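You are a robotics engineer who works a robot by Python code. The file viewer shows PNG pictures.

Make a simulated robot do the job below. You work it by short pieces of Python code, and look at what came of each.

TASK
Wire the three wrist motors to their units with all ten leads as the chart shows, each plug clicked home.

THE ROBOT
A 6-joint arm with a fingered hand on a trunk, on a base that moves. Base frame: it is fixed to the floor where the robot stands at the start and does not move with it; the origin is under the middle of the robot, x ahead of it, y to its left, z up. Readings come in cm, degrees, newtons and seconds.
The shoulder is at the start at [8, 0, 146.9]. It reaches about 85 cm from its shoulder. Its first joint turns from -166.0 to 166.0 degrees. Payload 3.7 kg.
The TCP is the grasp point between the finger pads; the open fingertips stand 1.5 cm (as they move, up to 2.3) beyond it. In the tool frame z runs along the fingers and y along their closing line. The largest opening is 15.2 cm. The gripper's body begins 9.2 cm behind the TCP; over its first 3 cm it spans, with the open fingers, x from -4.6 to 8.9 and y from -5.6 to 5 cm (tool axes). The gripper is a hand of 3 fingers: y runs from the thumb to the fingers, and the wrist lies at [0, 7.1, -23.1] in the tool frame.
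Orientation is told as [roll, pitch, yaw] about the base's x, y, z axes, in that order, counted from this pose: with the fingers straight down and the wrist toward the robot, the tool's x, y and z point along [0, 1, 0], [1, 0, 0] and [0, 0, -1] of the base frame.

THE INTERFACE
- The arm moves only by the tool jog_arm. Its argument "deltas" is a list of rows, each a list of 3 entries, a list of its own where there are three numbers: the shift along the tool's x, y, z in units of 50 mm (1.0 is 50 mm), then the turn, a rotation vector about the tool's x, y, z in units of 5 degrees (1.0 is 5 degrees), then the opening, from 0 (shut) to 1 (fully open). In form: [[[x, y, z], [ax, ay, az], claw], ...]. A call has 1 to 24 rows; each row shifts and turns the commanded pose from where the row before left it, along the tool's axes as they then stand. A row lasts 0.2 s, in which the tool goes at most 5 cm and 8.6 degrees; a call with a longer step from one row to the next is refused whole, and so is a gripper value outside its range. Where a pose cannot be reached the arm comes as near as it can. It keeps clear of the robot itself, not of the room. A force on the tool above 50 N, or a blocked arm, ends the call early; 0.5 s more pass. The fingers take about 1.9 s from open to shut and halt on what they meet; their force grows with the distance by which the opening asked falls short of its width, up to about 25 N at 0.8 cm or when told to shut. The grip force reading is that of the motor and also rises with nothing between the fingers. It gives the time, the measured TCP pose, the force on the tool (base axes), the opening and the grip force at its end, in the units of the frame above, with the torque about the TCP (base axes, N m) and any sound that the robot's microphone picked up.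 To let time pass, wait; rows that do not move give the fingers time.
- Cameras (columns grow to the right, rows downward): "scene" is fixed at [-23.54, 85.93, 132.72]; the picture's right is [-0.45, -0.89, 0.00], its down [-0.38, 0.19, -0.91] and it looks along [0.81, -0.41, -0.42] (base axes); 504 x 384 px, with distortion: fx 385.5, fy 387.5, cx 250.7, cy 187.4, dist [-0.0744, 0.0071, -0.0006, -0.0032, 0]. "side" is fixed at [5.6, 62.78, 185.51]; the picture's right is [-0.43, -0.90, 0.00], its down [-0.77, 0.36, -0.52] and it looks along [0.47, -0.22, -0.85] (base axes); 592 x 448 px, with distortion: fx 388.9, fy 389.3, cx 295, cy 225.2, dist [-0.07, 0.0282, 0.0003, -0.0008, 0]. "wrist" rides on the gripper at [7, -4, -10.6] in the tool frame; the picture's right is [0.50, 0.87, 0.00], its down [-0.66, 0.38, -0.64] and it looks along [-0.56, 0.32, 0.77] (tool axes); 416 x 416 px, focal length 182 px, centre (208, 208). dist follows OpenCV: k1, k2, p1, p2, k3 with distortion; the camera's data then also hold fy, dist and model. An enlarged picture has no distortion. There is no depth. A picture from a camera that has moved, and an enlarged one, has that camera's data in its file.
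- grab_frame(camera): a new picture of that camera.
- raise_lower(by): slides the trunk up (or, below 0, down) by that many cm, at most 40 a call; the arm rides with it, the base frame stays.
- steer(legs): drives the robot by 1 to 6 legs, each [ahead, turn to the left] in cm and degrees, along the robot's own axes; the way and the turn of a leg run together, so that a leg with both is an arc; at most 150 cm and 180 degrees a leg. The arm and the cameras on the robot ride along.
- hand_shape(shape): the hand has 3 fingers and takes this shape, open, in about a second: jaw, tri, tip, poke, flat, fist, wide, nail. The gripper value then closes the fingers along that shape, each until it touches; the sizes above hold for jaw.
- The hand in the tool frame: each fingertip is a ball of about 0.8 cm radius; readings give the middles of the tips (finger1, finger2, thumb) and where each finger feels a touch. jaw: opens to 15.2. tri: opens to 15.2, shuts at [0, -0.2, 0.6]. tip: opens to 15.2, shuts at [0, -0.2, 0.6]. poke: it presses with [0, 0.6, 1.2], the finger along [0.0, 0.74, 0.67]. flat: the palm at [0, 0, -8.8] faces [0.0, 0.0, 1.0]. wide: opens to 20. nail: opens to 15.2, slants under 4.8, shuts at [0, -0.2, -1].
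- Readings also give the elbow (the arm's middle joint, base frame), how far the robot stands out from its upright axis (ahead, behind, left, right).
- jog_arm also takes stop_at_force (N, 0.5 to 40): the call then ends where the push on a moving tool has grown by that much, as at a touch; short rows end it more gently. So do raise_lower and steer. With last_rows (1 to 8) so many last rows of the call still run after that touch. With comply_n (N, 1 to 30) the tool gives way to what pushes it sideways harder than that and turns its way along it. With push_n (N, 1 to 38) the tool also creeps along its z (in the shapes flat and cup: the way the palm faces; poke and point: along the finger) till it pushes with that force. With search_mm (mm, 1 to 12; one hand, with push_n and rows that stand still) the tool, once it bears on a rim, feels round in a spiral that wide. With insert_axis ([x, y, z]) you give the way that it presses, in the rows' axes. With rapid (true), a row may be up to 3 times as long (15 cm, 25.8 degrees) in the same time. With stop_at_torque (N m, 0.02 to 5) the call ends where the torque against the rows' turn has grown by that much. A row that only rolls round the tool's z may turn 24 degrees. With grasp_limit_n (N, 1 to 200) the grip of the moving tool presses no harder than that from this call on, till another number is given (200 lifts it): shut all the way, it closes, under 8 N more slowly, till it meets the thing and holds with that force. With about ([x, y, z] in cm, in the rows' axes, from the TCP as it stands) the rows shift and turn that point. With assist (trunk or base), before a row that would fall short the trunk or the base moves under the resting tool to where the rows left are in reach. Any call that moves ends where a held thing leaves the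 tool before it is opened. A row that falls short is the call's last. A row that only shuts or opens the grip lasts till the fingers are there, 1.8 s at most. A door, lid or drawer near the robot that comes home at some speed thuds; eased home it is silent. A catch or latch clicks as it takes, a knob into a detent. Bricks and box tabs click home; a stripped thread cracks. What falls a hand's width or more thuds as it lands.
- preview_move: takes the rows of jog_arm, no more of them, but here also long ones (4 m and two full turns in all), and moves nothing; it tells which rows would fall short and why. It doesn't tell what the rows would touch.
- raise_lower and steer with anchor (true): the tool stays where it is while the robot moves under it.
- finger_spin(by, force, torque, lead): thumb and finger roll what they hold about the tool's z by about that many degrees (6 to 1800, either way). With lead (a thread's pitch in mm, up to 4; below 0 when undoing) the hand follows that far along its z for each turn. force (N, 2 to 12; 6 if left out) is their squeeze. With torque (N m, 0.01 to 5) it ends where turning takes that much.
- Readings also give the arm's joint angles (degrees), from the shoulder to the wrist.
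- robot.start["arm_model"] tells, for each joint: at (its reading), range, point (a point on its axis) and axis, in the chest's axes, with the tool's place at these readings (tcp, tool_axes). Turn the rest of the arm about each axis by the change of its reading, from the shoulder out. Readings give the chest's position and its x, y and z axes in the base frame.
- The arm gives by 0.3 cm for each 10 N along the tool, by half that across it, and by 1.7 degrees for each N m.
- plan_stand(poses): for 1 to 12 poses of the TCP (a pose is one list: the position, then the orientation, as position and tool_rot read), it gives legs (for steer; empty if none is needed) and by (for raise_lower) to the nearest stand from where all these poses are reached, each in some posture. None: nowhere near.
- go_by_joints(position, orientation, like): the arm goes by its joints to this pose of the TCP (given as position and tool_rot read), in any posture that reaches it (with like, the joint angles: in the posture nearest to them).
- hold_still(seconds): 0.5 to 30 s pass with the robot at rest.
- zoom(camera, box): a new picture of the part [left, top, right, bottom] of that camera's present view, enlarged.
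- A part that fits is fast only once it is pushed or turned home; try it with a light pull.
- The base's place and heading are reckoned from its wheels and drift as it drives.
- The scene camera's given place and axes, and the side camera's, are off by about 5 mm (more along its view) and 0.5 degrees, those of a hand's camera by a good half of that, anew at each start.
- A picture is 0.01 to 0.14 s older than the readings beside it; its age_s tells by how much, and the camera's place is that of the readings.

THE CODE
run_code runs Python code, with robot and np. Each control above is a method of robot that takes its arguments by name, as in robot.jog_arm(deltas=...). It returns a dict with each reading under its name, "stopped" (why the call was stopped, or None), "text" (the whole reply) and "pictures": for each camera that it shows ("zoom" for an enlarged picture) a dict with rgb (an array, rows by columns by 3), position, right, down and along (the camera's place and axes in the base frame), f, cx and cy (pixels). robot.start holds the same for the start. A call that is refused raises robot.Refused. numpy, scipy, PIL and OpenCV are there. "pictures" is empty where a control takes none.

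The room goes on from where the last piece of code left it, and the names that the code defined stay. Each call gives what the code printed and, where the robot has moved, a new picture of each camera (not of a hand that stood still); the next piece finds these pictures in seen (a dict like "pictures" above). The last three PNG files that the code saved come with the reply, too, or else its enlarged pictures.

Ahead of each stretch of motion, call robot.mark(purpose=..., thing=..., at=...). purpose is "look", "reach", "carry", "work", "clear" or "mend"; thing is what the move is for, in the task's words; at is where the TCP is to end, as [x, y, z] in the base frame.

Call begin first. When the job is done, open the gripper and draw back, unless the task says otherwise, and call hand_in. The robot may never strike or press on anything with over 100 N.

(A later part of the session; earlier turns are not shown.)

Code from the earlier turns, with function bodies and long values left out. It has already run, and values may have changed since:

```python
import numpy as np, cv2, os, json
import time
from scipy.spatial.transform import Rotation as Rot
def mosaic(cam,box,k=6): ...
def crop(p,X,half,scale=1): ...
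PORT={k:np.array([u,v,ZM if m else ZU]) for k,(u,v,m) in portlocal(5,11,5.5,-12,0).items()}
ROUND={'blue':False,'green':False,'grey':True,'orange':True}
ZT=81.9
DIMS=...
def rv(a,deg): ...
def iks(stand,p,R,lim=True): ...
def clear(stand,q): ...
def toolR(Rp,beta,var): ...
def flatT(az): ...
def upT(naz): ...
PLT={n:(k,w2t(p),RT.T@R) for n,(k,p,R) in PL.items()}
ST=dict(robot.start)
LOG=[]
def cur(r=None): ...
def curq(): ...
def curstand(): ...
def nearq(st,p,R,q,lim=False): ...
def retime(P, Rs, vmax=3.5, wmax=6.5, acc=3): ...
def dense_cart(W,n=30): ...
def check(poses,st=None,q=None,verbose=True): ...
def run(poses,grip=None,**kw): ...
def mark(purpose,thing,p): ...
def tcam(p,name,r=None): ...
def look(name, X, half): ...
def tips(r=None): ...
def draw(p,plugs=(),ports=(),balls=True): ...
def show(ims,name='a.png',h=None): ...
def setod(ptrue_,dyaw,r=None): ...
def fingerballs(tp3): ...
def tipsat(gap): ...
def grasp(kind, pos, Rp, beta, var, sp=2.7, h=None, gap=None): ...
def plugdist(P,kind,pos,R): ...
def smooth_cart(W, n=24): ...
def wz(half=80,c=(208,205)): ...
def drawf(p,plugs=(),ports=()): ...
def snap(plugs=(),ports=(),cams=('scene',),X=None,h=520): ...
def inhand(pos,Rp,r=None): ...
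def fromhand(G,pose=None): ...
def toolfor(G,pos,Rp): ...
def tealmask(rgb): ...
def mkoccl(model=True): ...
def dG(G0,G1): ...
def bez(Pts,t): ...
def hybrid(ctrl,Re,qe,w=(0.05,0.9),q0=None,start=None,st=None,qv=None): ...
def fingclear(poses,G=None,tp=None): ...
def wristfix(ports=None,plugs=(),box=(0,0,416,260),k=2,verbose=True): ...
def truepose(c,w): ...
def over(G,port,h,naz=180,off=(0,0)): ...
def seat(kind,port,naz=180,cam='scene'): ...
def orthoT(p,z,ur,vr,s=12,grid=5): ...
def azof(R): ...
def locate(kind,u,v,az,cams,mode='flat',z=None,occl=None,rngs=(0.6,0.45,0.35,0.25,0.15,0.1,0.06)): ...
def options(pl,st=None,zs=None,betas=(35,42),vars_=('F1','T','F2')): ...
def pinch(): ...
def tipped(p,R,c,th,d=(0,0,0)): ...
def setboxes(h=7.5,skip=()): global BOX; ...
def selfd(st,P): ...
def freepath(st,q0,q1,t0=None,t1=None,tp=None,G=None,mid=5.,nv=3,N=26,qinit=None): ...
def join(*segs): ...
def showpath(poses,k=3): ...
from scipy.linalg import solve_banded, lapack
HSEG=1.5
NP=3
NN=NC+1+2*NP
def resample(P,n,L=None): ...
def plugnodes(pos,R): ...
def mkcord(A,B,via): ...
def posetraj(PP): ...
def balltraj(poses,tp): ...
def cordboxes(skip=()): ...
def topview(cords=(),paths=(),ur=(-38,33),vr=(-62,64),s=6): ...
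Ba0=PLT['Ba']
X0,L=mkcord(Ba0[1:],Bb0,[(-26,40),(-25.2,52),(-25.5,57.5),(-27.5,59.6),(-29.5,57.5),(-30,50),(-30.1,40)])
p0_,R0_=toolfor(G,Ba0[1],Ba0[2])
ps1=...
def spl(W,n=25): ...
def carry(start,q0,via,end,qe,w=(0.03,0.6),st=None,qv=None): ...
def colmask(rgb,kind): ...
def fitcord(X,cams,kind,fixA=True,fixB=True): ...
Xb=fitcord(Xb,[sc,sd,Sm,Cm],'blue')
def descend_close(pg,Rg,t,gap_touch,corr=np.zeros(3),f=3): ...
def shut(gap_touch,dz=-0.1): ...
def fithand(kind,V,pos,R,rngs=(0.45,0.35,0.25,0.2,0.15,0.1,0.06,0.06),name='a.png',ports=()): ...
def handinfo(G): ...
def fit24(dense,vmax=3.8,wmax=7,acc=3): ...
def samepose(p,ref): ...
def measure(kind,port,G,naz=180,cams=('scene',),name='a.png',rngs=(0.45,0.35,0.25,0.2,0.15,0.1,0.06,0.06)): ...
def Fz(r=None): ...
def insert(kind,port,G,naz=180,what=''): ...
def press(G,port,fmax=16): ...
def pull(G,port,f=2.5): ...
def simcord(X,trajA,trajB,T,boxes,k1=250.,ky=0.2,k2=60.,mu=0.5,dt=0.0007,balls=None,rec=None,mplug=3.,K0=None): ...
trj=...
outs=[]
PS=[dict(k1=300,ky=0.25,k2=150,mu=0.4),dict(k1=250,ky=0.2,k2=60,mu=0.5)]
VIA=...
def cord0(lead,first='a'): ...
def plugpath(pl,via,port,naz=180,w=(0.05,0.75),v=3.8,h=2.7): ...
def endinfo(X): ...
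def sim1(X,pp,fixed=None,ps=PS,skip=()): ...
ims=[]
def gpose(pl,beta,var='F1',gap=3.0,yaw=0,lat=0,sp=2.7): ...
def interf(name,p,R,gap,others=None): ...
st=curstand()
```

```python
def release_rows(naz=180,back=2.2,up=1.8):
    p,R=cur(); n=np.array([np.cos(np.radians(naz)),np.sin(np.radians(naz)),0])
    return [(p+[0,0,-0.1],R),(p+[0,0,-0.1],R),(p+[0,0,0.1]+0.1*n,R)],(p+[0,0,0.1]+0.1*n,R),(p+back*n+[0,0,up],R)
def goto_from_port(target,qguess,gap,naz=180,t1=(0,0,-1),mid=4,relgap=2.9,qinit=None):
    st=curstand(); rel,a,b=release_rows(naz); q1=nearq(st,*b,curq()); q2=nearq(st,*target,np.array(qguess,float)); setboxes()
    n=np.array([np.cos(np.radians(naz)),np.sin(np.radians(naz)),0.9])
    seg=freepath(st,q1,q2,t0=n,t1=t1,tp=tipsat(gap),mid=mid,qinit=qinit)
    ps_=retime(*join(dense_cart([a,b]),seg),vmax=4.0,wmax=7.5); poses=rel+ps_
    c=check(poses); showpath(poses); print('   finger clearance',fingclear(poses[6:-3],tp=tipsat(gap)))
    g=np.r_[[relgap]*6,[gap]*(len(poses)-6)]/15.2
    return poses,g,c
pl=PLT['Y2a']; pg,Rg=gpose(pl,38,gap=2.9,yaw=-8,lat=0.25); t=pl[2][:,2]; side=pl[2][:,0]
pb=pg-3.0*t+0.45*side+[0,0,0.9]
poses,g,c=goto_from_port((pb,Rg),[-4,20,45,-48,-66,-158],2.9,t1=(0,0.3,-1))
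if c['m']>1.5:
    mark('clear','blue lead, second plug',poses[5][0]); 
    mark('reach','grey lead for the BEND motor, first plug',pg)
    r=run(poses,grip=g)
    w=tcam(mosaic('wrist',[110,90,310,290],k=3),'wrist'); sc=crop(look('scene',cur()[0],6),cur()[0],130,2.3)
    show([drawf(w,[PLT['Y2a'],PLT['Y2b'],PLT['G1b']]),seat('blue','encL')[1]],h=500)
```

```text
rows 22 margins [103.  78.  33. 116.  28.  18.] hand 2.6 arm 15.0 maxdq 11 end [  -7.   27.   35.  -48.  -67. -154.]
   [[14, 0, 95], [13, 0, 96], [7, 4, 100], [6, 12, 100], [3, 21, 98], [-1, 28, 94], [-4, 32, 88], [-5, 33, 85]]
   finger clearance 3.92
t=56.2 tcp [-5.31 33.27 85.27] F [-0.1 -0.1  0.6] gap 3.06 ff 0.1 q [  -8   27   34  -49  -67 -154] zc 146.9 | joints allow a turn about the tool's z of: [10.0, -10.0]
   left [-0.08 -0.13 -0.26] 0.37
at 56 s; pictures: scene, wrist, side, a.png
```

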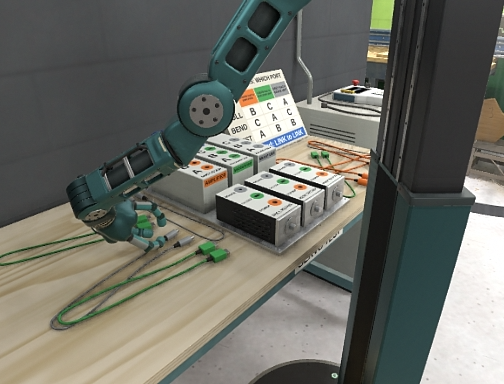

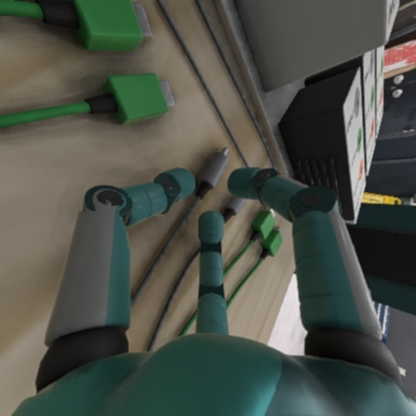

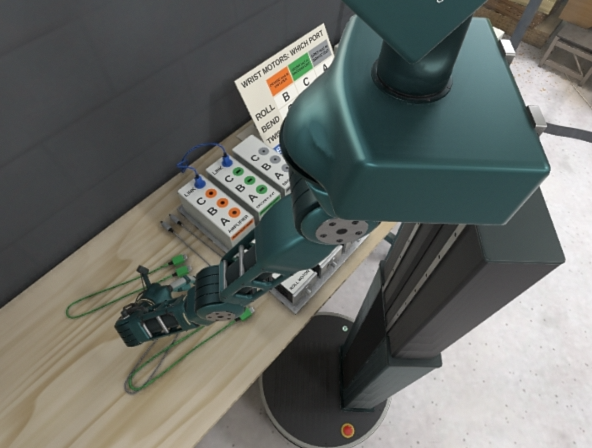

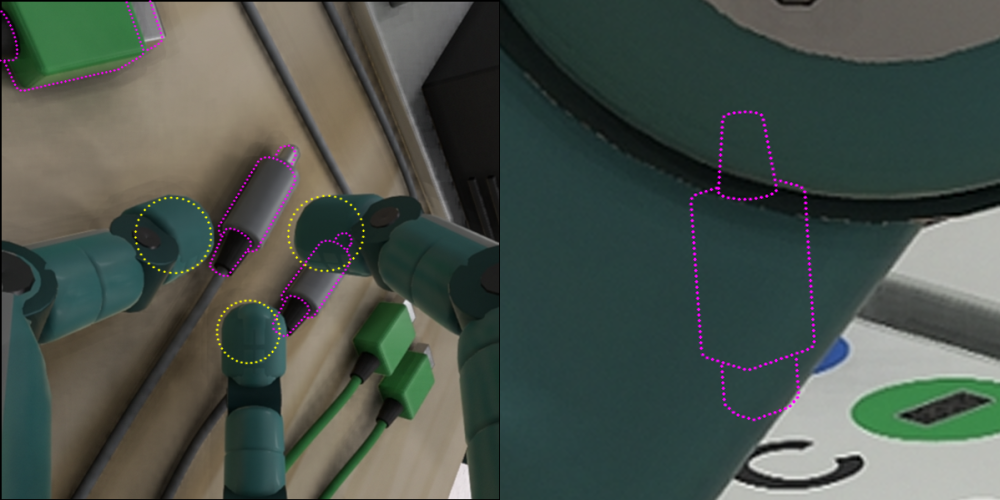

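```python
def slide_in(pg,Rg,t,side,lat=0.15,corr=np.zeros(3),f=3):
    tg=pg-corr
    poses=retime(*smooth_cart([cur(),(tg-1.6*t+lat*side+[0,0,0.35],Rg),(tg+[0,0,0.17],Rg)]),vmax=0.6,acc=1)+[(tg+[0,0,z],Rg) for z in(0.02,-0.13,-0.28,-0.43)]
    r=run(poses,stop_at_force=f); d=cur()[0]-tg; print('   off plan',d.round(2)); return d
def gsnap(kind,pl,cams=('scene',),corr=None):
    X=pl[1]-pl[2][:,2]*1.5; V={}
    for cm in cams: V[cm]=crop(look(cm,X,6),X,110,2)
    w=wz(62); V['wrist']=wz(62)
    if corr is not None: V['wrist']['position']=V['wrist']['position']+corr
    ps,Rs_=fithand(kind,V,pl[1],pl[2]); G=inhand(ps,Rs_); handinfo(G); return G,V
c,wc=wristfix([],[PLT[n] for n in('G1a','G1b','Y2a','G2a','G2b')],box=(40,0,340,280)); corr=truepose(c,wc)[0]-cur()[0]; print(corr.round(2))
d=slide_in(pg,Rg,t,side,corr=corr)
if np.abs(d[:2]).max()<0.4 and abs(d[2]+0.1)<0.3:
    r=shut(2.1); G,V=gsnap('grey',pl,corr=corr)
```

```text
cam fix [ 0.08 -0.08 -0.12  0.47  0.2  -0.16] res 0.013 n 561
[ 0.03  0.02 -0.14]
t=58.9 tcp [-5.41 30.09 83.98] F [0.4 0.3 1.8] gap 2.93 ff 0.1 q [  -4   22   40  -48  -66 -157] zc 146.94 | touch: [-, -, [-0.45, -2.44, 1.56]] ; joints allow a turn about the tool's z of: [20.0, -10.0] ; stopped in row 10: the force on the tool changed by as much as was asked; the commanded pose now lies on the row's line, as far along as the tool got
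   left [-0.14  0.01 -0.16] 0.25
   off plan [ 0.14 -0.01 -0.27]
t=60.5 tcp [-5.54 30.14 83.84] F [ 0.1 -0.5  0.6] gap 1.21 ff 21.0 q [  -4   22   40  -48  -65 -157] zc 146.94 | mean force: [-0.1, -0.05, 0.29] ; touch: [[0.21, 0.02, 1.2], [-1.28, 0.28, 0.54], [-0.37, -0.9, 0.69]] ; joints allow a turn about the tool's z of: [20.0, -10.0]
   left [ 0.13 -0.05  0.04] 0.1
[[0.54, 0.35, 0.5], [-1.59, 0.9, 0.62], [0.0, -1.4, 0.67]]
  fit moved [-0.08 -0.    0.03] [ 0.3 -2.4  5.9] res 0.008
  tips in plug frame [[0.19, 1.39, -1.48], [-1.39, 0.23, -2.5], [1.37, 0.09, -2.04]] beta 38
at 60 s; pictures: scene, wrist, side, a.png
```

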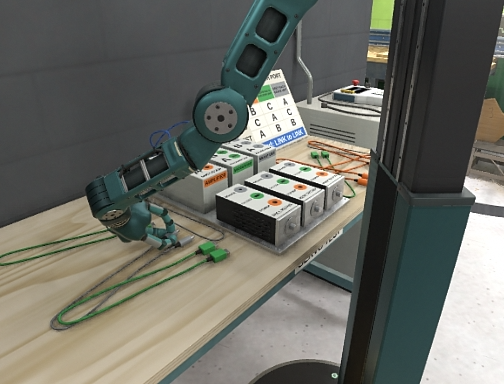

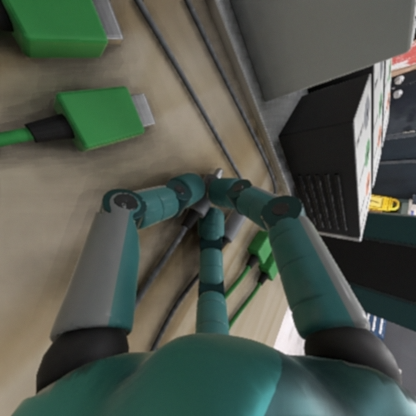

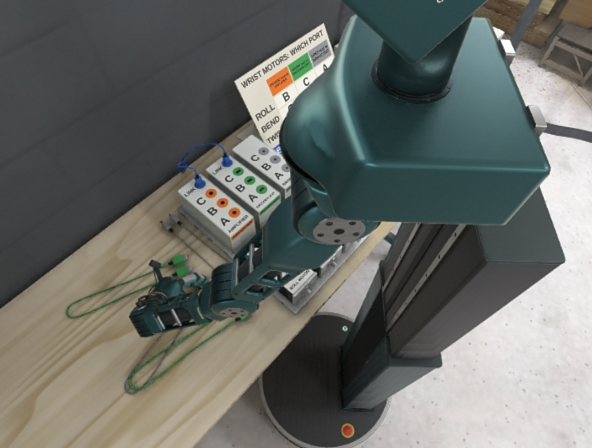

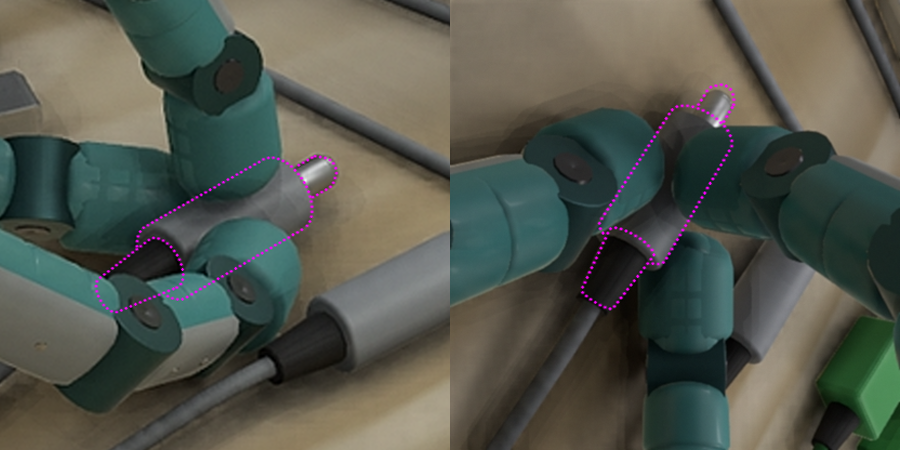

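```python
def normG(kind,G):
    if not ROUND[kind]: return G
    t=G[1][:,2]; b=np.array([0.866,0.5,0]); n=b-t*(b@t); n/=np.linalg.norm(n); return G[0],np.stack([np.cross(n,t),n,t],1)
G=normG('grey',G); setboxes()
naz=160; end=over(G,'bendB',3.0,naz); qe=np.array([76,-25,115,-37,-36,-105.]); p0=cur()[0]
poses=fit24(carry(cur(),curq(),[p0+[0,-0.3,3],(-7,23,94),(-10.5,10,98.5),end[0]+[0,0.7,2]],end,qe,w=(0.05,0.9)),vmax=3.3,wmax=6.5); c=check(poses); showpath(poses,2); print(fingclear(poses[2:-2]))
if c['m']>2:
    mark('carry','grey lead for the BEND motor, first plug',end[0])
    r=run(poses); print(r['fingertips'])
    G,V=measure('grey','bendB',G,naz); G=normG('grey',G); handinfo(G)
```

```text
rows 22 margins [ 74.  38.  16. 117.  27.   4.] hand 5.5 arm 15.5 maxdq 12 end [  90.  -26.  118.   -2.  -30. -137.]
   [[-6, 30, 85], [-6, 28, 89], [-6, 26, 92], [-7, 23, 94], [-8, 21, 95], [-8, 18, 97], [-9, 15, 98], [-10, 12, 98], [-11, 9, 99], [-12, 5, 99], [-13, 0, 96]]
2.13
t=63.0 tcp [-7.46 20.73 95.31] F [-0.2  0.3  0.1] gap 0.0 ff 0.9 q [  26   -1  111  -26  -87 -159] zc 146.91 | joints allow a turn about the tool's z of: [60.0, -10.0] ; heard: thud ; stopped in row 11: the held thing left the tool; the commanded pose is now the measured one
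   left [ -5.73 -20.56  -0.16] 81.26
[[0.5, 0.32, 0.76], [-1.01, 0.63, 0.67], [0.01, -1.02, 0.76]]
cam fix [ 0.02 -0.08 -0.11  0.27 -0.02 -0.2 ] res 0.003 n 201
  fit moved [ 4.46  5.72 -4.13] [-50.8  67.7   8. ] res 0.006
  true-reading [ 0.04 -0.01 -0.08] plug-port [ 6.35 17.43 10.63] tilt/yaw [-104.8   85.8   54.9]
  tips in plug frame [[-2.75, 2.0, -5.91], [-2.15, 1.56, -7.26], [-3.21, 0.65, -5.92]] beta 114
at 63 s; pictures: scene, wrist, side, a.png
```

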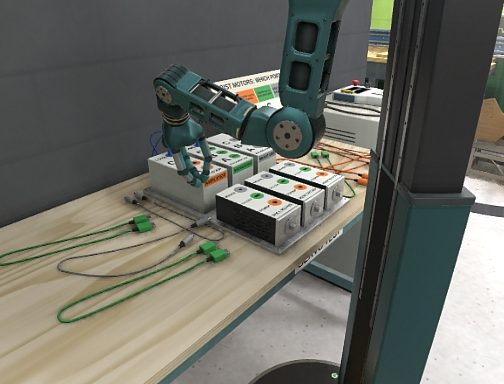

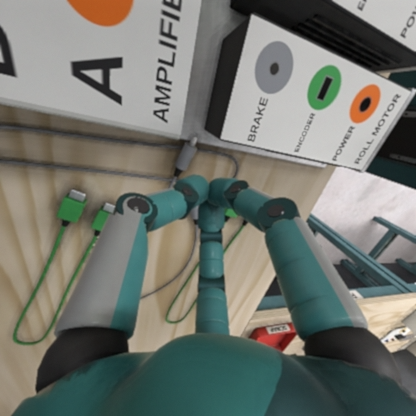

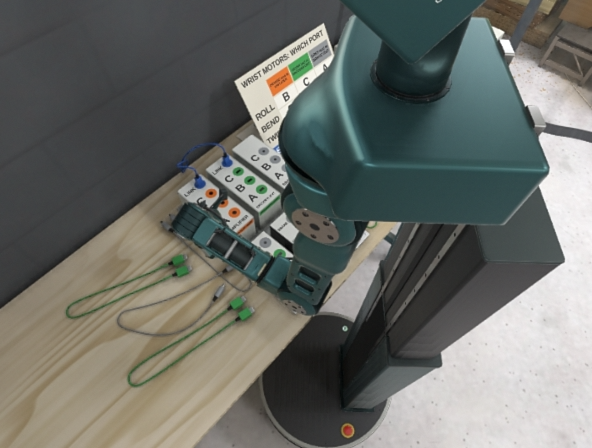

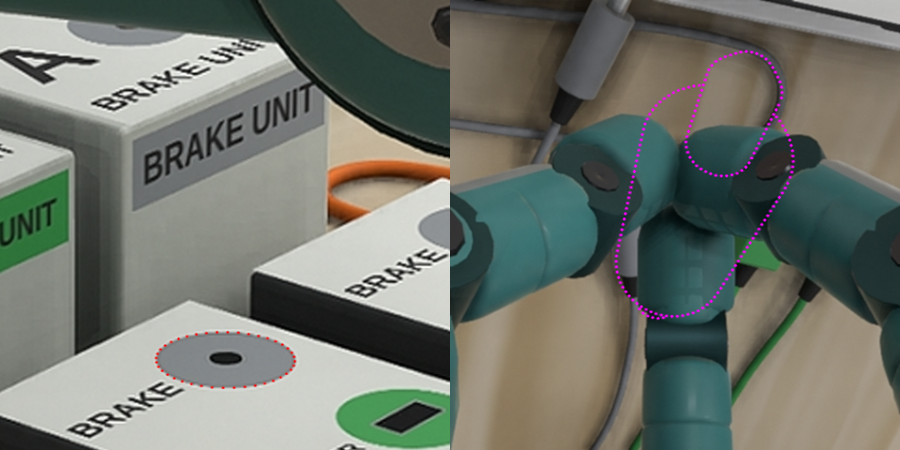

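```python
c,wc=wristfix(box=(0,0,416,416),k=2)
Cm=tcam(mosaic('scene',[110,190,270,285],k=5),'scene')
W2=samepose(mosaic('wrist',[120,110,280,260],k=4),wc)
show([Cm['rgb'],W2['rgb']],h=520)
Sm=tcam(mosaic('side',[110,200,300,390],k=4),'side')
show([orthoT(Sm,ZT+0.8,(-30,24),(15,62),10),orthoT(wc,ZT+0.8,(-30,24),(15,62),10)],'b.png')
```

```text
cam fix [ 0.02 -0.07 -0.11  0.26 -0.02 -0.2 ] res 0.004 n 201
at 63 s; pictures: a.png, b.png
```

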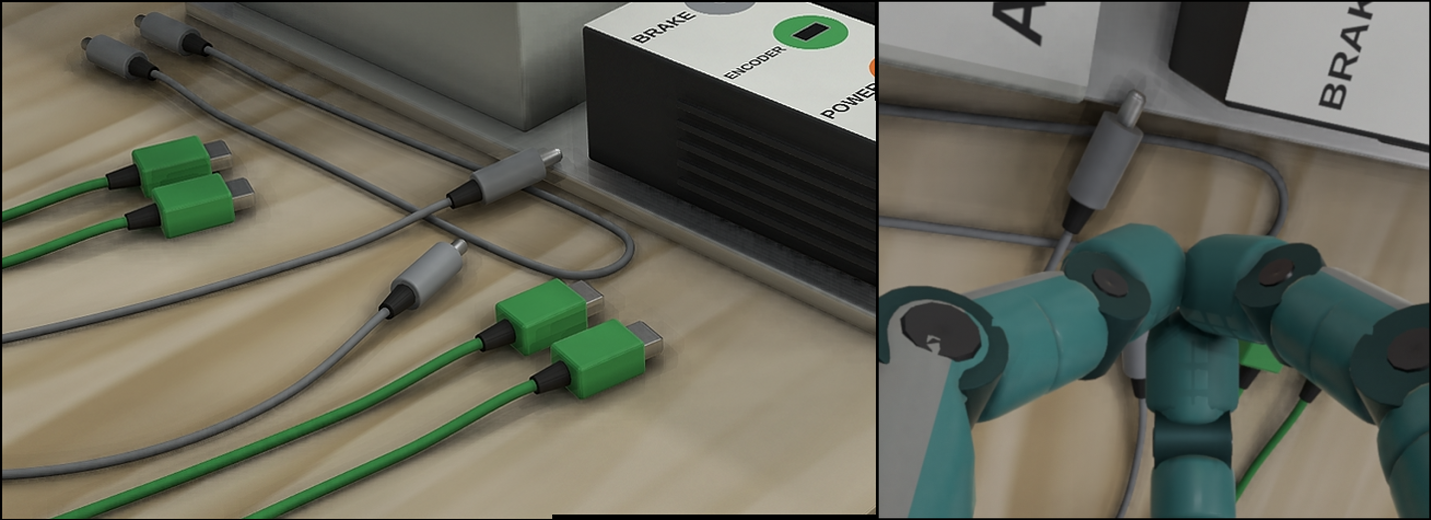

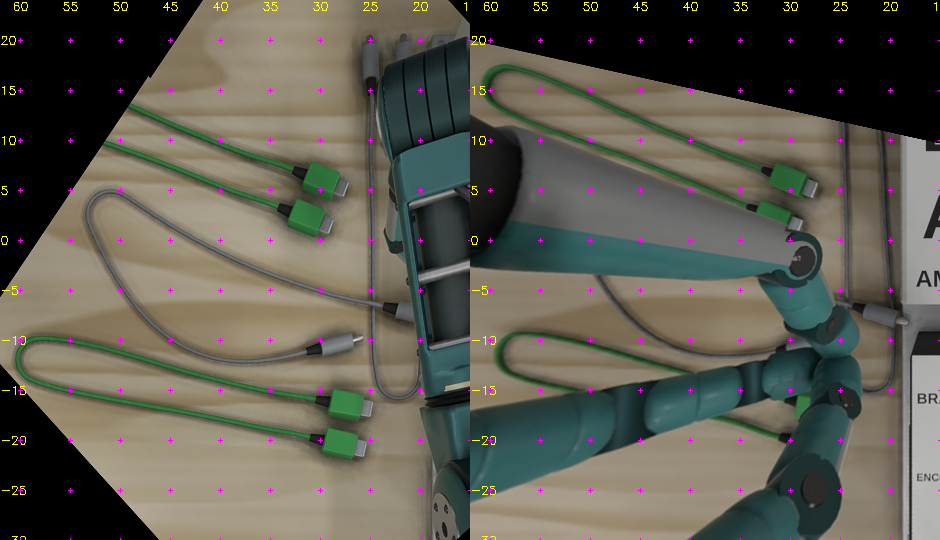

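```python
def upright(pl):
    k,p,R=pl; t=R[:,2]; n=np.array([0,0,1.])-t*t[2]; n/=np.linalg.norm(n); return k,p,np.stack([np.cross(n,t),n,t],1)
a,i1=locate('grey',-7.9,19.8,-101,[Cm,W2],mode='free',z=ZT+0.5,occl=None); PLT['Y2a']=upright(a)
b,i2=locate('grey',-10.0,27,-78,[Cm,Sm],mode='flat'); PLT['Y2b']=b
c_,i3=locate('green',-16.75,26.2,-101.4,[Cm,Sm],mode='flat'); d_,i4=locate('green',-20.75,26.6,-102.8,[Cm,Sm],mode='flat'); PLT['G2a']=c_; PLT['G2b']=d_
show(i1+i2)
def gposeflat(pl,beta,var='F1',gap=3.0,yaw=0,lat=0,sp=2.8,zc=None):
    # level hand whatever the plug's pitch; zc: height of the lower tips' centres
    kind,pos,R=pl; c=pos-sp*R[:,2]; R2=flatT(azof(R)+yaw); c=c.copy(); c[2]=ZT+1.0 if zc is None else zc
    return grasp(kind,c+sp*R2[:,2]+lat*R2[:,0],R2,beta,var,sp=sp,gap=gap,h=0)
print('axis height at pinch',(a[1]-2.8*a[2][:,2])[2]-ZT)
for beta in(34,38,42):
  for yaw in(0,-6):
    p,R=gposeflat(PLT['Y2a'],beta,gap=2.8,yaw=yaw); print(beta,yaw,interf('Y2a',p,R,2.8),[q.round().astype(int).tolist() for q in iks(st,p,R)],fingclear([(p+[0,0,0.5],R)],tp=tipsat(2.8)))
```

```text
grey [-7.82 19.3  83.18] az -105.7 pitch 6.3 roll -4.6 res 0.007
grey [-9.9  26.88 82.59] az -75.4 pitch 0.0 roll 0.0 res 0.011
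green [-16.77  25.94  82.67] az -101.0 pitch 0.0 roll 0.0 res 0.008
green [-20.72  26.57  82.67] az -103.2 pitch 0.0 roll 0.0 res 0.008
axis height at pinch 0.9777229412454318
34 0 {'Y2a': [0.3, 0.69], 'Y2b': [-0.33, 1.22]} [[6, 18, 45, -50, -70, -157]] 0.45
34 -6 {'Y2a': [0.29, 0.64], 'Y2b': [-0.3, 1.2]} [[8, 22, 37, -49, -71, -151]] 0.45
38 0 {'Y2a': [0.3, 0.69], 'Y2b': [-0.06, 1.52]} [[8, 14, 54, -47, -70, -160]] 0.45
38 -6 {'Y2a': [0.29, 0.64], 'Y2b': [-0.05, 1.49]} [[9, 17, 48, -46, -72, -156]] 0.45
42 0 {'Y2a': [0.3, 0.69], 'Y2b': [0.21, 1.85]} [[9, 10, 61, -44, -69, -163]] 0.45
42 -6 {'Y2a': [0.29, 0.64], 'Y2b': [0.19, 1.79]} [[10, 14, 57, -44, -71, -158]] 0.45
at 63 s; pictures: a.png
```

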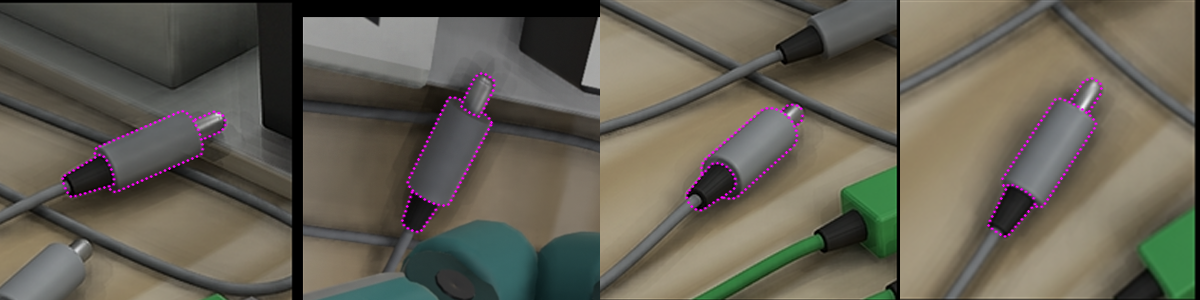

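```python
def goto(target,qguess,gap,t0=None,t1=(0,0,-1),mid=3,qinit=None,vmax=3.8,G=None):
    st=curstand(); q1=nearq(st,*cur(),curq()); q2=nearq(st,*target,np.array(qguess,float)); setboxes()
    seg=freepath(st,q1,q2,t0=t0,t1=t1,tp=tipsat(gap) if gap else None,mid=mid,qinit=qinit,G=G); poses=retime(*seg,vmax=vmax,wmax=7.5)
    c=check(poses); showpath(poses); print('   finger clearance',fingclear(poses[2:-2],tp=tipsat(gap) if gap else None)); return poses,c
pl=PLT['Y2a']; pg,Rg=gposeflat(pl,37,gap=2.8,sp=3.1,zc=ZT+1.05); print(interf('Y2a',pg,Rg,2.8))
poses,c=goto((pg+[0,0,2.0],Rg),[8,14,54,-47,-70,-160],2.8)
if c['m']>1.5:
    mark('mend','grey lead for the BEND motor, fallen plug',pg)
    r=run(poses,grip=2.8/15.2)
    c,wc=wristfix(['rollB','rollE'],[PLT[n] for n in('G1b','Y2a','G2a')],box=(40,0,380,280)); corr=truepose(c,wc)[0]-cur()[0]; print(corr.round(2))
    show([drawf(samepose(wz(70),wc),[PLT['Y2a'],PLT['Y2b']])],h=420)
```

```text
{'Y2a': [0.3, 0.65], 'Y2b': [-0.1, 1.3]}
  rows 9 margins [140.  66.  37. 118.  28.   6.] hand 6.3 arm 16.2 maxdq 8 end [   7.   12.   60.  -46.  -75. -164.]
   [[-7, 21, 95], [-6, 23, 92], [-7, 23, 87]]
   finger clearance 3.03
t=65.2 tcp [-7.21 21.79 86.35] F [-0.5  0.1 -0.5] gap 2.64 ff 0.1 q [   7   12   62  -45  -75 -165] zc 146.92 | joints allow a turn about the tool's z of: [40.0, 0.0]
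   left [ 0.11  0.04 -0.18] 0.88
cam fix [ 0.05 -0.13 -0.22  0.18  0.14 -0.14] res 0.006 n 185
[ 0.02 -0.08 -0.21]
at 65 s; pictures: scene, wrist, side, a.png
```

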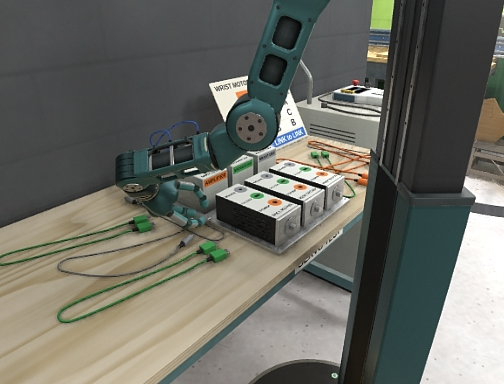

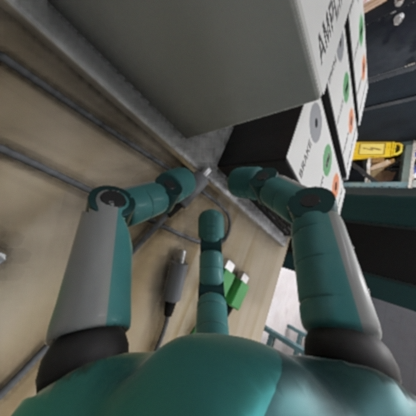

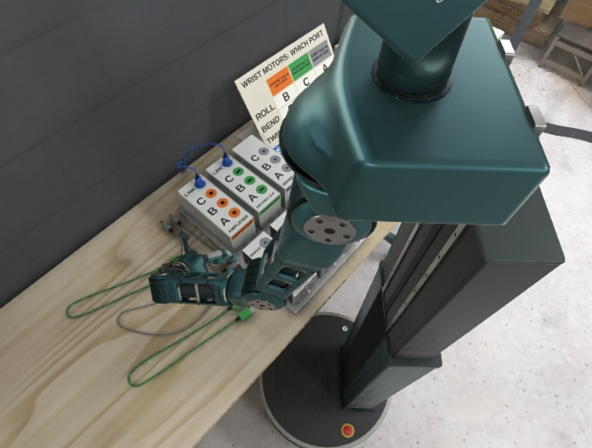

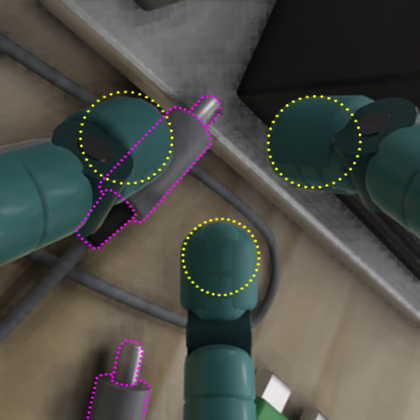

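```python
r=descend_close(pg,Rg,None,2.0,corr); print(r['fingertips'])
def pinchclose(g1,g2,dz=-0.3):
    p,R=cur()
    r=run([(p+[0,0,dz*0.6],R)]+[(p+[0,0,dz],R)]*4,grip=np.array([g1,g2,g2,g2,g2])/15.2); print(r['fingertips']); return r
if abs((cur()[0]+corr-pg)[2]+0.15)<0.3:
    r=pinchclose(2.0,0.9); G,V=gsnap('grey',pl,corr=corr); G=normG('grey',G); handinfo(G)
```

```text
t=67.2 tcp [-7.03 21.95 84.37] F [ 1.6 -0.9  0.5] gap 2.73 ff 0.1 q [   7   15   52  -47  -71 -159] zc 146.92 | touch: [-, [-4.44, 1.74, -1.54], -] ; joints allow a turn about the tool's z of: [30.0, -10.0] ; stopped in row 7: the force on the tool changed by as much as was asked; the commanded pose now lies on the row's line, as far along as the tool got
   left [-0.09 -0.03 -0.42] 0.27
   below plan [ 0.09  0.03 -0.01]
[[1.95, 1.07, 0.61], [-1.82, 1.07, 0.68], [0.06, -2.34, 0.68]]
t=68.5 tcp [-7.2  22.03 84.13] F [0.4 0.4 0.4] gap 1.94 ff 17.0 q [   7   16   50  -48  -71 -158] zc 146.92 | mean force: [-0.03, 0.21, 0.38] ; touch: [[-0.24, -0.29, 0.49], [-1.11, 0.03, 0.8], [-0.25, -0.92, 0.45]] ; joints allow a turn about the tool's z of: [30.0, -10.0]
   left [ 0.17 -0.08 -0.06] 0.68
[[0.08, -0.02, -0.28], [-1.19, 0.7, 0.41], [-0.01, -1.27, 0.27]]
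  fit moved [-0.04 -0.02 -0.  ] [ -1.9   1.5 -12.2] res 0.008
  tips in plug frame [[-0.3, 1.55, -2.8], [-1.32, 0.3, -2.88], [0.9, 0.91, -2.86]] beta 45
  tips in plug frame [[0.09, 1.58, -2.8], [-1.2, 0.62, -2.88], [1.1, 0.65, -2.86]] beta 45
at 68 s; pictures: scene, wrist, side, a.png
```

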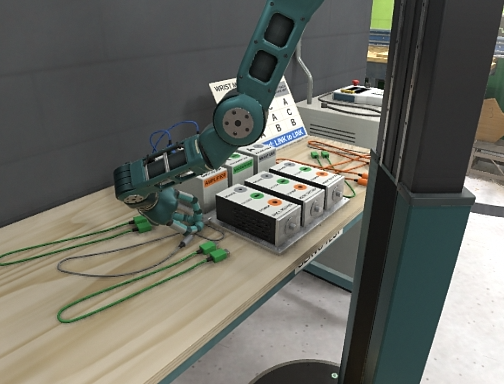

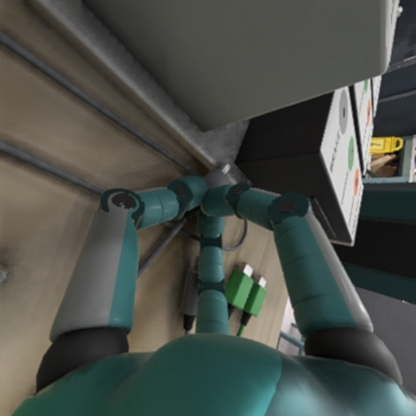

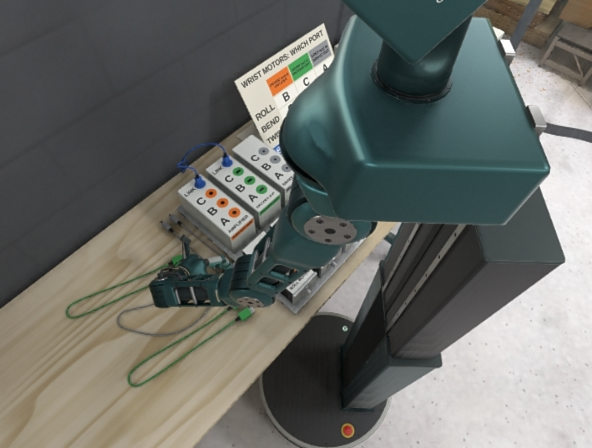

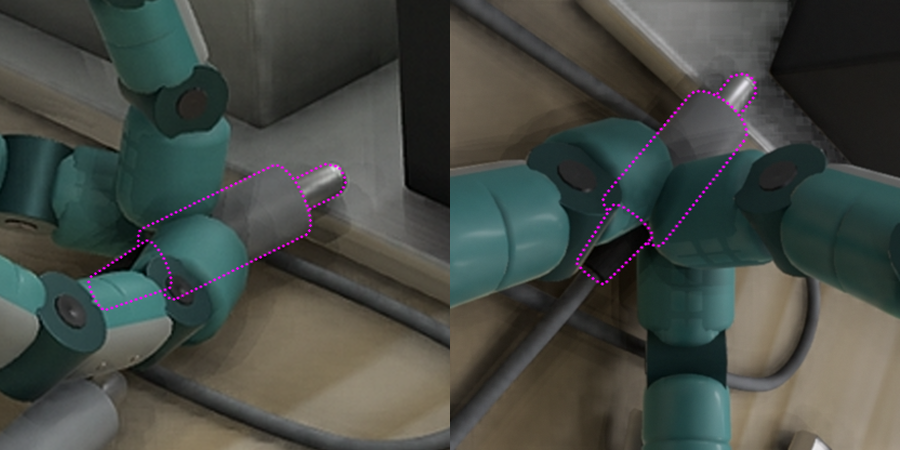

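```python
rr_=LOG[-2]; p,R=cur(rr_); print('touch at',(p+corr+R@np.array([-4.44,1.74,-1.54])).round(2),'Y2b',PLT['Y2b'][1].round(1))
for L_ in LOG:
    if 'touch' in L_ and L_.get('finger_force',0)<1 and L_['touch'] and any(x is not None and x!='-' for x in L_['touch']):
        p,R=cur(L_); print(L_['time'],[None if (x is None or x=='-') else (p+R@np.array(x)).round(2).tolist() for x in L_['touch']],'tips z',(np.array(L_['fingertips'])@R.T+p)[:,2].round(2))
print(ST['touch'],G[0],fromhand(G)[0],fromhand(G)[1][:,2])
```

```text
touch at [-9.78 25.79 82.73] Y2b [-9.9 26.9 82.6]
15.3 [None, None, [-24.73, 27.4, 81.73]] tips z [85.42 82.65 82.86]
38.5 [None, None, [-29.82, 24.9, 81.9]] tips z [85.6  82.81 82.87]
58.9 [None, None, [-3.54, 29.77, 81.74]] tips z [85.32 82.65 82.81]
67.2 [None, [-9.8, 25.87, 82.94], None] tips z [85.78 83.14 83.06]
[[-0.24, -0.29, 0.49], [-1.11, 0.03, 0.8], [-0.25, -0.92, 0.45]] [0.84986848 0.34220595 2.81801857] [-7.85438171 19.30942506 83.16657471] [-0.24073598 -0.96067443  0.13838652]
at 68 s; pictures: none, as the robot has not moved
```

```python
p,R=cur()
r=run([(p,R),(p+[0,0,0.15],R),(p+[0,0,0.3],R),(p+[0,0,0.3],R),(p+[0,0,0.3],R)],grip=2.7/15.2); print(r['fingertips'])
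Cm=tcam(mosaic('scene',[150,205,250,275],k=6),'scene')
c,wc=wristfix([],[PLT[n] for n in('G2b','G2a','Y2a')],box=(100,100,330,350),k=3); 
w=tcam(mosaic('wrist',[130,130,290,340],k=4),'wrist'); w['position']=w['position']+corr
a,i1=locate('grey',-7.85,19.3,-104,[Cm,w],mode='free',z=ZT+0.5,occl=mkoccl(),rngs=(0.3,0.2,0.15,0.1,0.06)); 
b,i2=locate('grey',-9.9,26.9,-75,[Cm,w],mode='flat',occl=mkoccl())
show([draw(Cm,[a,b],[],False),draw(w,[a,b],[],False)],h=600)
```

```text
t=70.6 tcp [-7.14 21.84 84.29] F [ 0.4  0.2 -0.4] gap 2.63 ff 0.1 q [   7   15   51  -48  -71 -158] zc 146.92 | mean force: [-0.06, -0.1, 0.15] ; joints allow a turn about the tool's z of: [30.0, -10.0]
   left [-0.06  0.2   0.14] 0.14
[[1.65, 0.86, 0.48], [-1.76, 0.96, 0.55], [0.02, -2.09, 0.59]]
cam fix [ 0.16 -0.28 -0.26  0.52  0.2  -0.26] res 0.008 n 264
grey [-7.95 19.33 83.2 ] az -105.6 pitch 6.1 roll 7.9 res 0.006
grey [-10.02  27.04  82.63] az -74.0 pitch 0.0 roll 0.0 res 0.005
at 71 s; pictures: scene, wrist, side, a.png
```

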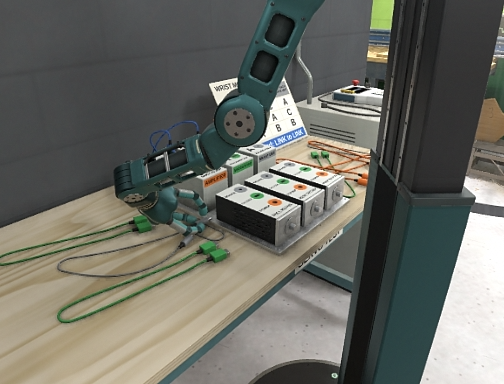

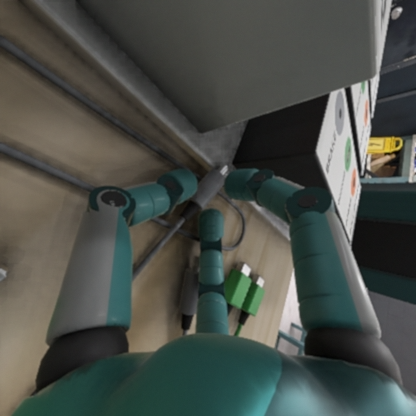

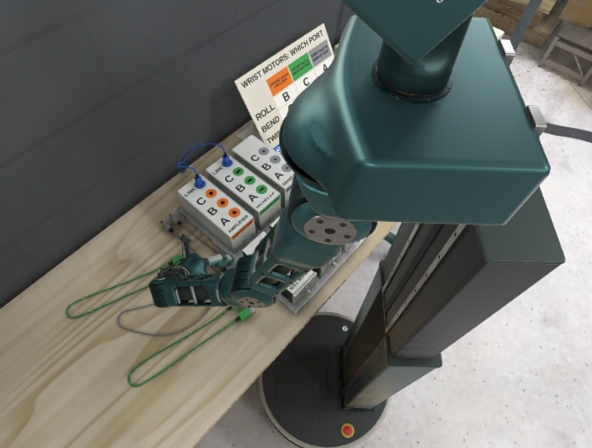

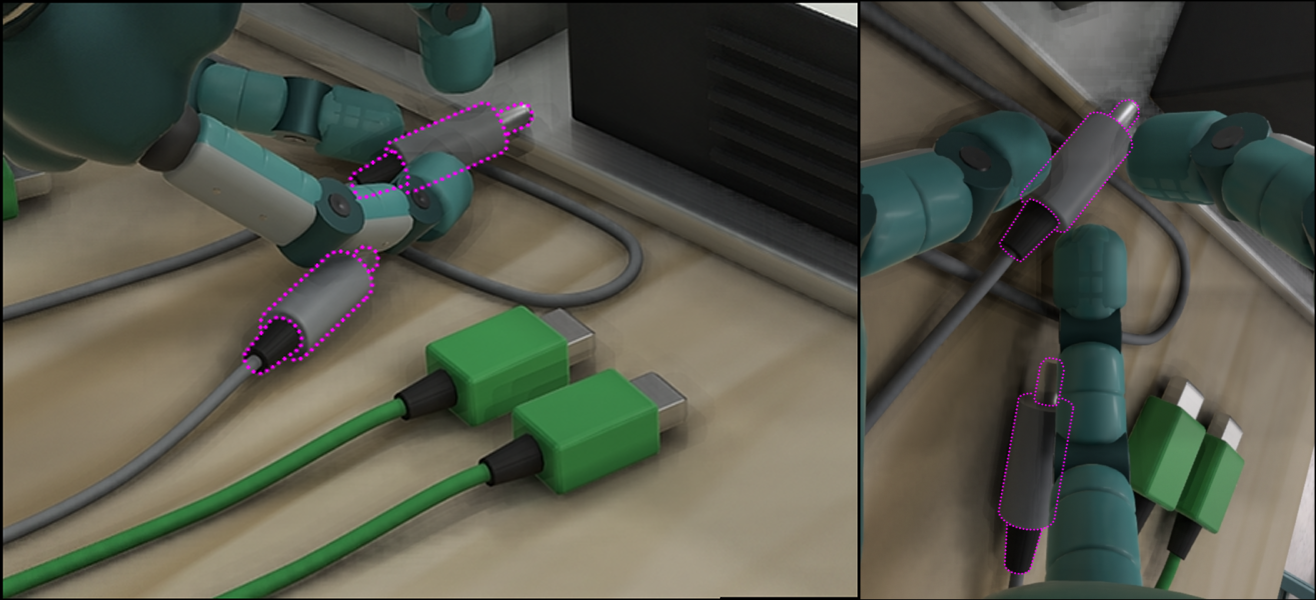

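```python
PLT['Y2a']=upright(a); PLT['Y2b']=b; pl=PLT['Y2a']
def gpose2(pl,beta,var='F1',gap=3.0,yaw=0,lat=0,s=2.6,zt=0.9,rg=None):
    # s: where the side tips end up behind the shoulder once closed; zt: tips' height over the table at this opening
    kind,pos,R=pl; c=pos-s*R[:,2]; R2=flatT(azof(R)+yaw); c=c+lat*R2[:,0]; Rt,a_,b_=toolR(R2,beta,var)
    rg=rg or (DIMS[kind][0]/2+0.55)/0.866
    p=c-0.55*a_+rg/2*b_; r=0.83+gap/2; p[2]=ZT+zt-(0.56*a_-r/2*b_)[2]
    return p,Rt
p1,R1=gpose2(pl,38,gap=4.4,lat=-0.3,s=2.55); p2,R2=gpose2(pl,38,gap=2.1,s=2.55)
print(interf('Y2a',p1,R1,4.4),interf('Y2a',p2,R2,2.1),(p1-cur()[0]).round(2),(p2-p1).round(2))
corr=np.array([0.05,-0.1,-0.2])
poses=[(p1-corr+[0,0,0.55],R1)]*3+[(p1-corr+[0,0,z],R1) for z in(0.35,0.2,0.05,-0.1,-0.25)]
r=run(poses,grip=4.4/15.2,stop_at_force=3); print((tips()+corr)[:,2]-ZT)
p,R=cur(); d=p2-p1
r=run([(p+d*x,R) for x in(0.33,0.66,1,1.0,1.0)],grip=np.array([3.6,2.85,2.1,2.1,2.1])/15.2); print(r['fingertips'],(tips()+corr)[:,2]-ZT)
V=snap([PLT['Y2a'],PLT['Y2b']],h=450)
```

```text
{'Y2b': [-0.05, 1.35]} {'Y2a': [-0.0, 0.38], 'Y2b': [-0.26, 1.41]} [-0.43 -0.03  0.05] [ 0.29 -0.08 -0.45]
t=72.7 tcp [-7.68 21.94 84.3 ] F [-0.8 -0.4 -0.5] gap 4.44 ff 0.0 q [   6   13   55  -46  -71 -160] zc 146.92 | joints allow a turn about the tool's z of: [30.0, -10.0]
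   left [ 0.06 -0.03 -0.01] 0.46
[4.16089973 0.60363585 0.60339496]
t=74.1 tcp [-7.38 22.06 84.  ] F [-0.1  0.  -0.9] gap 2.3 ff 11.0 q [   7   14   53  -47  -70 -159] zc 146.92 | mean force: [-0.57, 0.18, 0.66] ; touch: [-, [-1.21, 0.2, 0.58], [-0.43, -1.08, 0.49]] ; joints allow a turn about the tool's z of: [30.0, -10.0]
   left [-0.01 -0.21 -0.15] 0.17
[[1.4, 0.74, 0.44], [-1.44, 0.84, 0.54], [0.04, -1.85, 0.5]] [2.87663868 0.92092176 0.88501402]
at 74 s; pictures: scene, wrist, side, a.png
```

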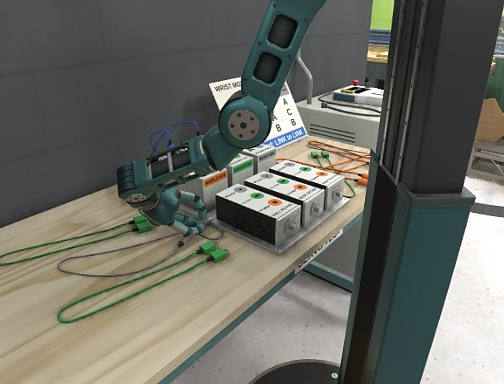

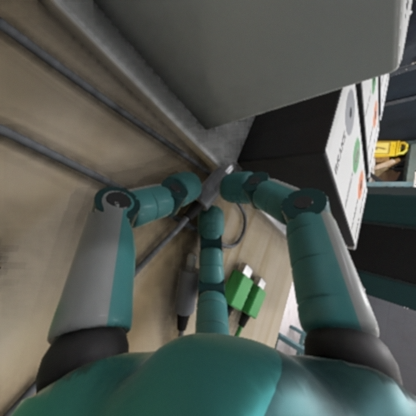

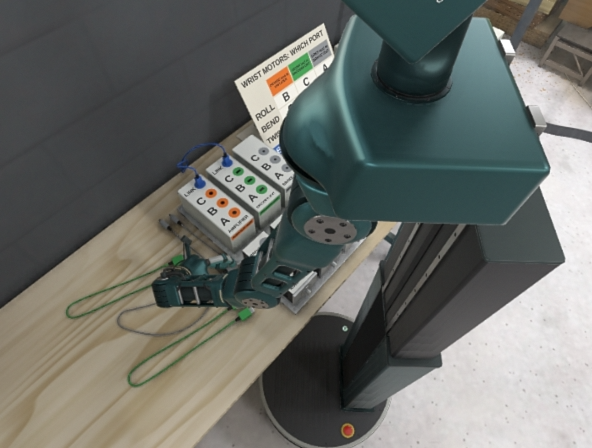

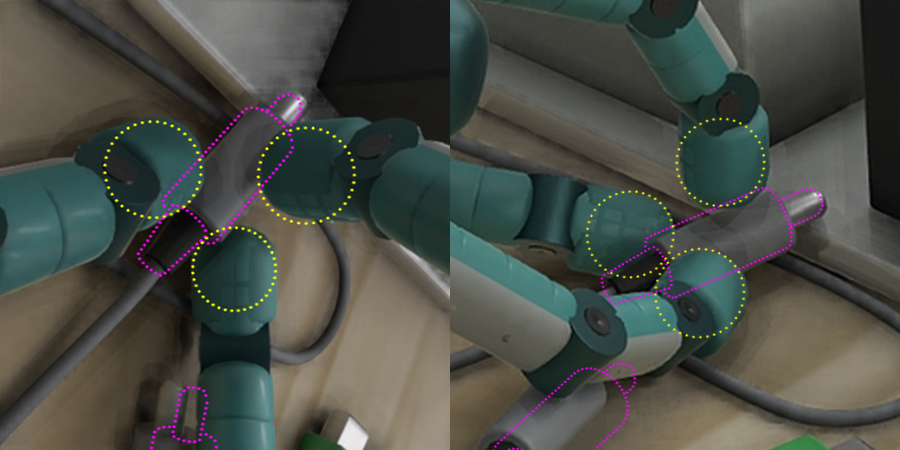

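```python
G,V=gsnap('grey',pl,corr=corr); G=normG('grey',G); handinfo(G)
def touchinfo(G): print('  touches in plug frame',[None if not isinstance(x,list) else ((np.array(x)-G[0])@G[1]).round(2).tolist() for x in ST.get('touch',[])])
touchinfo(G)
p,R=cur()
r=run([(p,R)]*5,grip=1.75/15.2); print(r['fingertips']); handinfo(G); touchinfo(G)
V=snap([('grey',*fromhand(G))],h=400)
```

```text
fit moved [ 0.02 -0.14  0.13] [ 0.1  0.6 13.5] res 0.006
  tips in plug frame [[0.36, 2.03, -1.39], [-1.52, 0.63, -3.0], [1.46, -0.11, -3.06]] beta 44
  tips in plug frame [[-0.12, 2.06, -1.39], [-1.63, 0.26, -3.0], [1.44, 0.23, -3.06]] beta 44
  touches in plug frame [None, [-0.96, 0.15, -3.06], [0.54, 0.23, -3.09]]
t=75.6 tcp [-7.39 22.07 84.02] F [ 1.   1.7 -0.3] gap 1.95 ff 6.8 q [   7   14   53  -47  -70 -159] zc 146.92 | mean force: [-0.01, 0.32, 0.87] ; touch: [-, [-1.07, 0.22, 0.61], [-0.33, -1.11, 0.65]] ; joints allow a turn about the tool's z of: [30.0, -10.0]
   left [ 0.01 -0.   -0.02] 0.0
[[0.96, 0.54, 0.34], [-1.44, 0.84, 0.54], [-0.02, -1.59, 0.52]]
  tips in plug frame [[-0.17, 1.78, -1.8], [-1.63, 0.26, -3.0], [1.19, 0.27, -3.0]] beta 44
  touches in plug frame [None, [-0.91, 0.22, -2.94], [0.62, 0.17, -2.92]]
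at 76 s; pictures: scene, wrist, side, a.png
```

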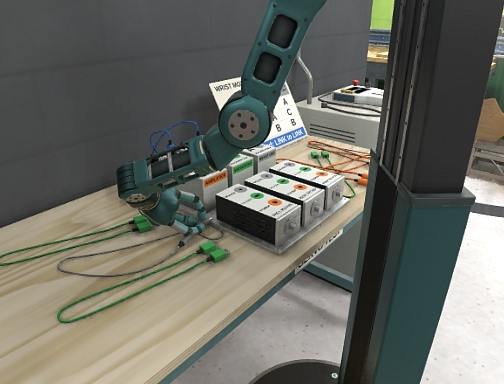

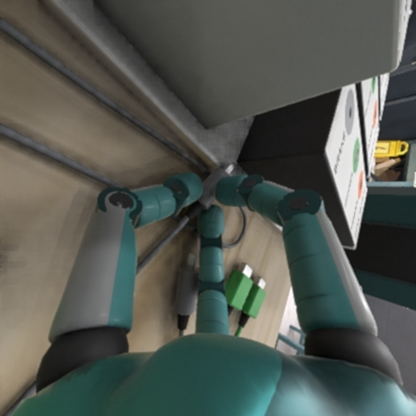

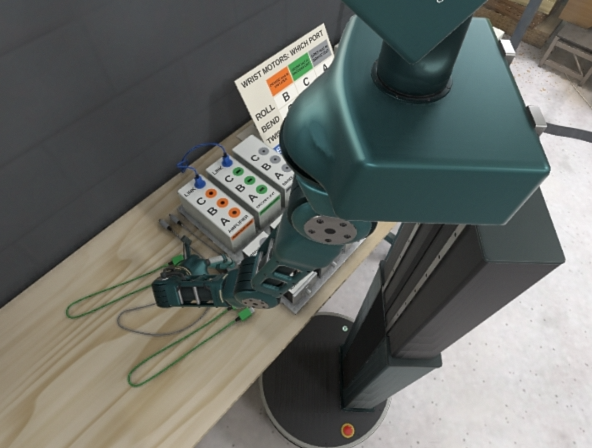

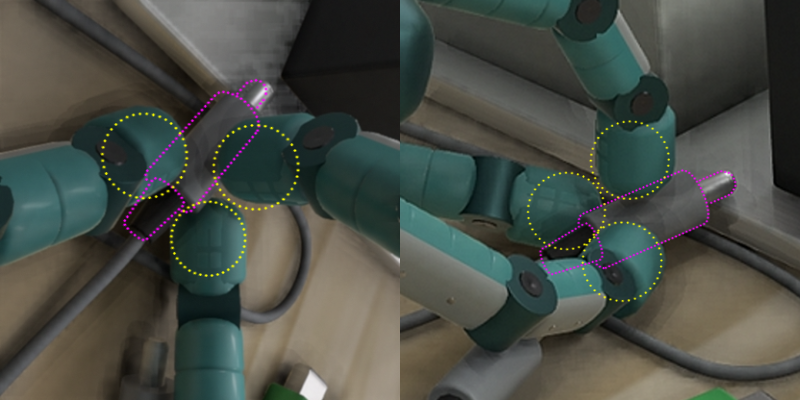

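```python
p,R=cur(); tdir=flatT(azof(pl[2]))[:,2]; d=0.55*tdir+0.1*flatT(azof(pl[2]))[:,0]*(-1)
r=run([(p,R),(p,R),(p+d*0.5+[0,0,0.05],R),(p+d,R),(p+d+[0,0,-0.12],R),(p+d+[0,0,-0.25],R)],grip=2.45/15.2,stop_at_force=3); print(tips()[:,2])
r=pinchclose(1.9,1.5,dz=-0.2)
G,V=gsnap('grey',pl,corr=corr); G=normG('grey',G); handinfo(G); touchinfo(G)
```

```text
t=78.0 tcp [-7.56 21.43 83.91] F [0.3 0.1 3.1] gap 2.32 ff 0.1 q [   7   13   54  -47  -70 -160] zc 146.92 | touch: [-, -, [-0.44, -2.14, 1.52]] ; joints allow a turn about the tool's z of: [30.0, -10.0] ; stopped in row 6: the force on the tool changed by as much as was asked; the commanded pose now lies on the row's line, as far along as the tool got
   left [-0.07  0.14 -0.14] 0.17
[85.14277948 82.746752   82.76168026]
t=79.7 tcp [-7.57 21.46 83.89] F [-0.3 -0.2  5.9] gap 1.91 ff 14.0 q [   7   14   53  -47  -70 -160] zc 147.01 | mean force: [-0.51, -0.24, 5.83] ; touch: [[0.51, 0.5, 1.1], [-0.96, 0.31, 0.47], [-0.31, -1.02, 0.51]] ; joints allow a turn about the tool's z of: [30.0, -10.0]
   left [ 0.01 -0.04 -0.18] 0.24
[[0.96, 0.46, 0.11], [-1.28, 0.67, 0.52], [-0.03, -1.54, 0.5]]
  fit moved [-0.2  -0.1   0.11] [ 2.4 -0.1  9.1] res 0.008
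  tips in plug frame [[0.35, 1.61, -1.43], [-1.21, 0.2, -2.33], [1.3, -0.22, -2.37]] beta 41
  tips in plug frame [[0.07, 1.65, -1.43], [-1.23, -0.0, -2.33], [1.31, 0.0, -2.37]] beta 41
  touches in plug frame [[-0.18, 0.72, -0.93], [-0.75, 0.1, -2.31], [0.72, 0.01, -2.35]]
at 80 s; pictures: scene, wrist, side, a.png
```

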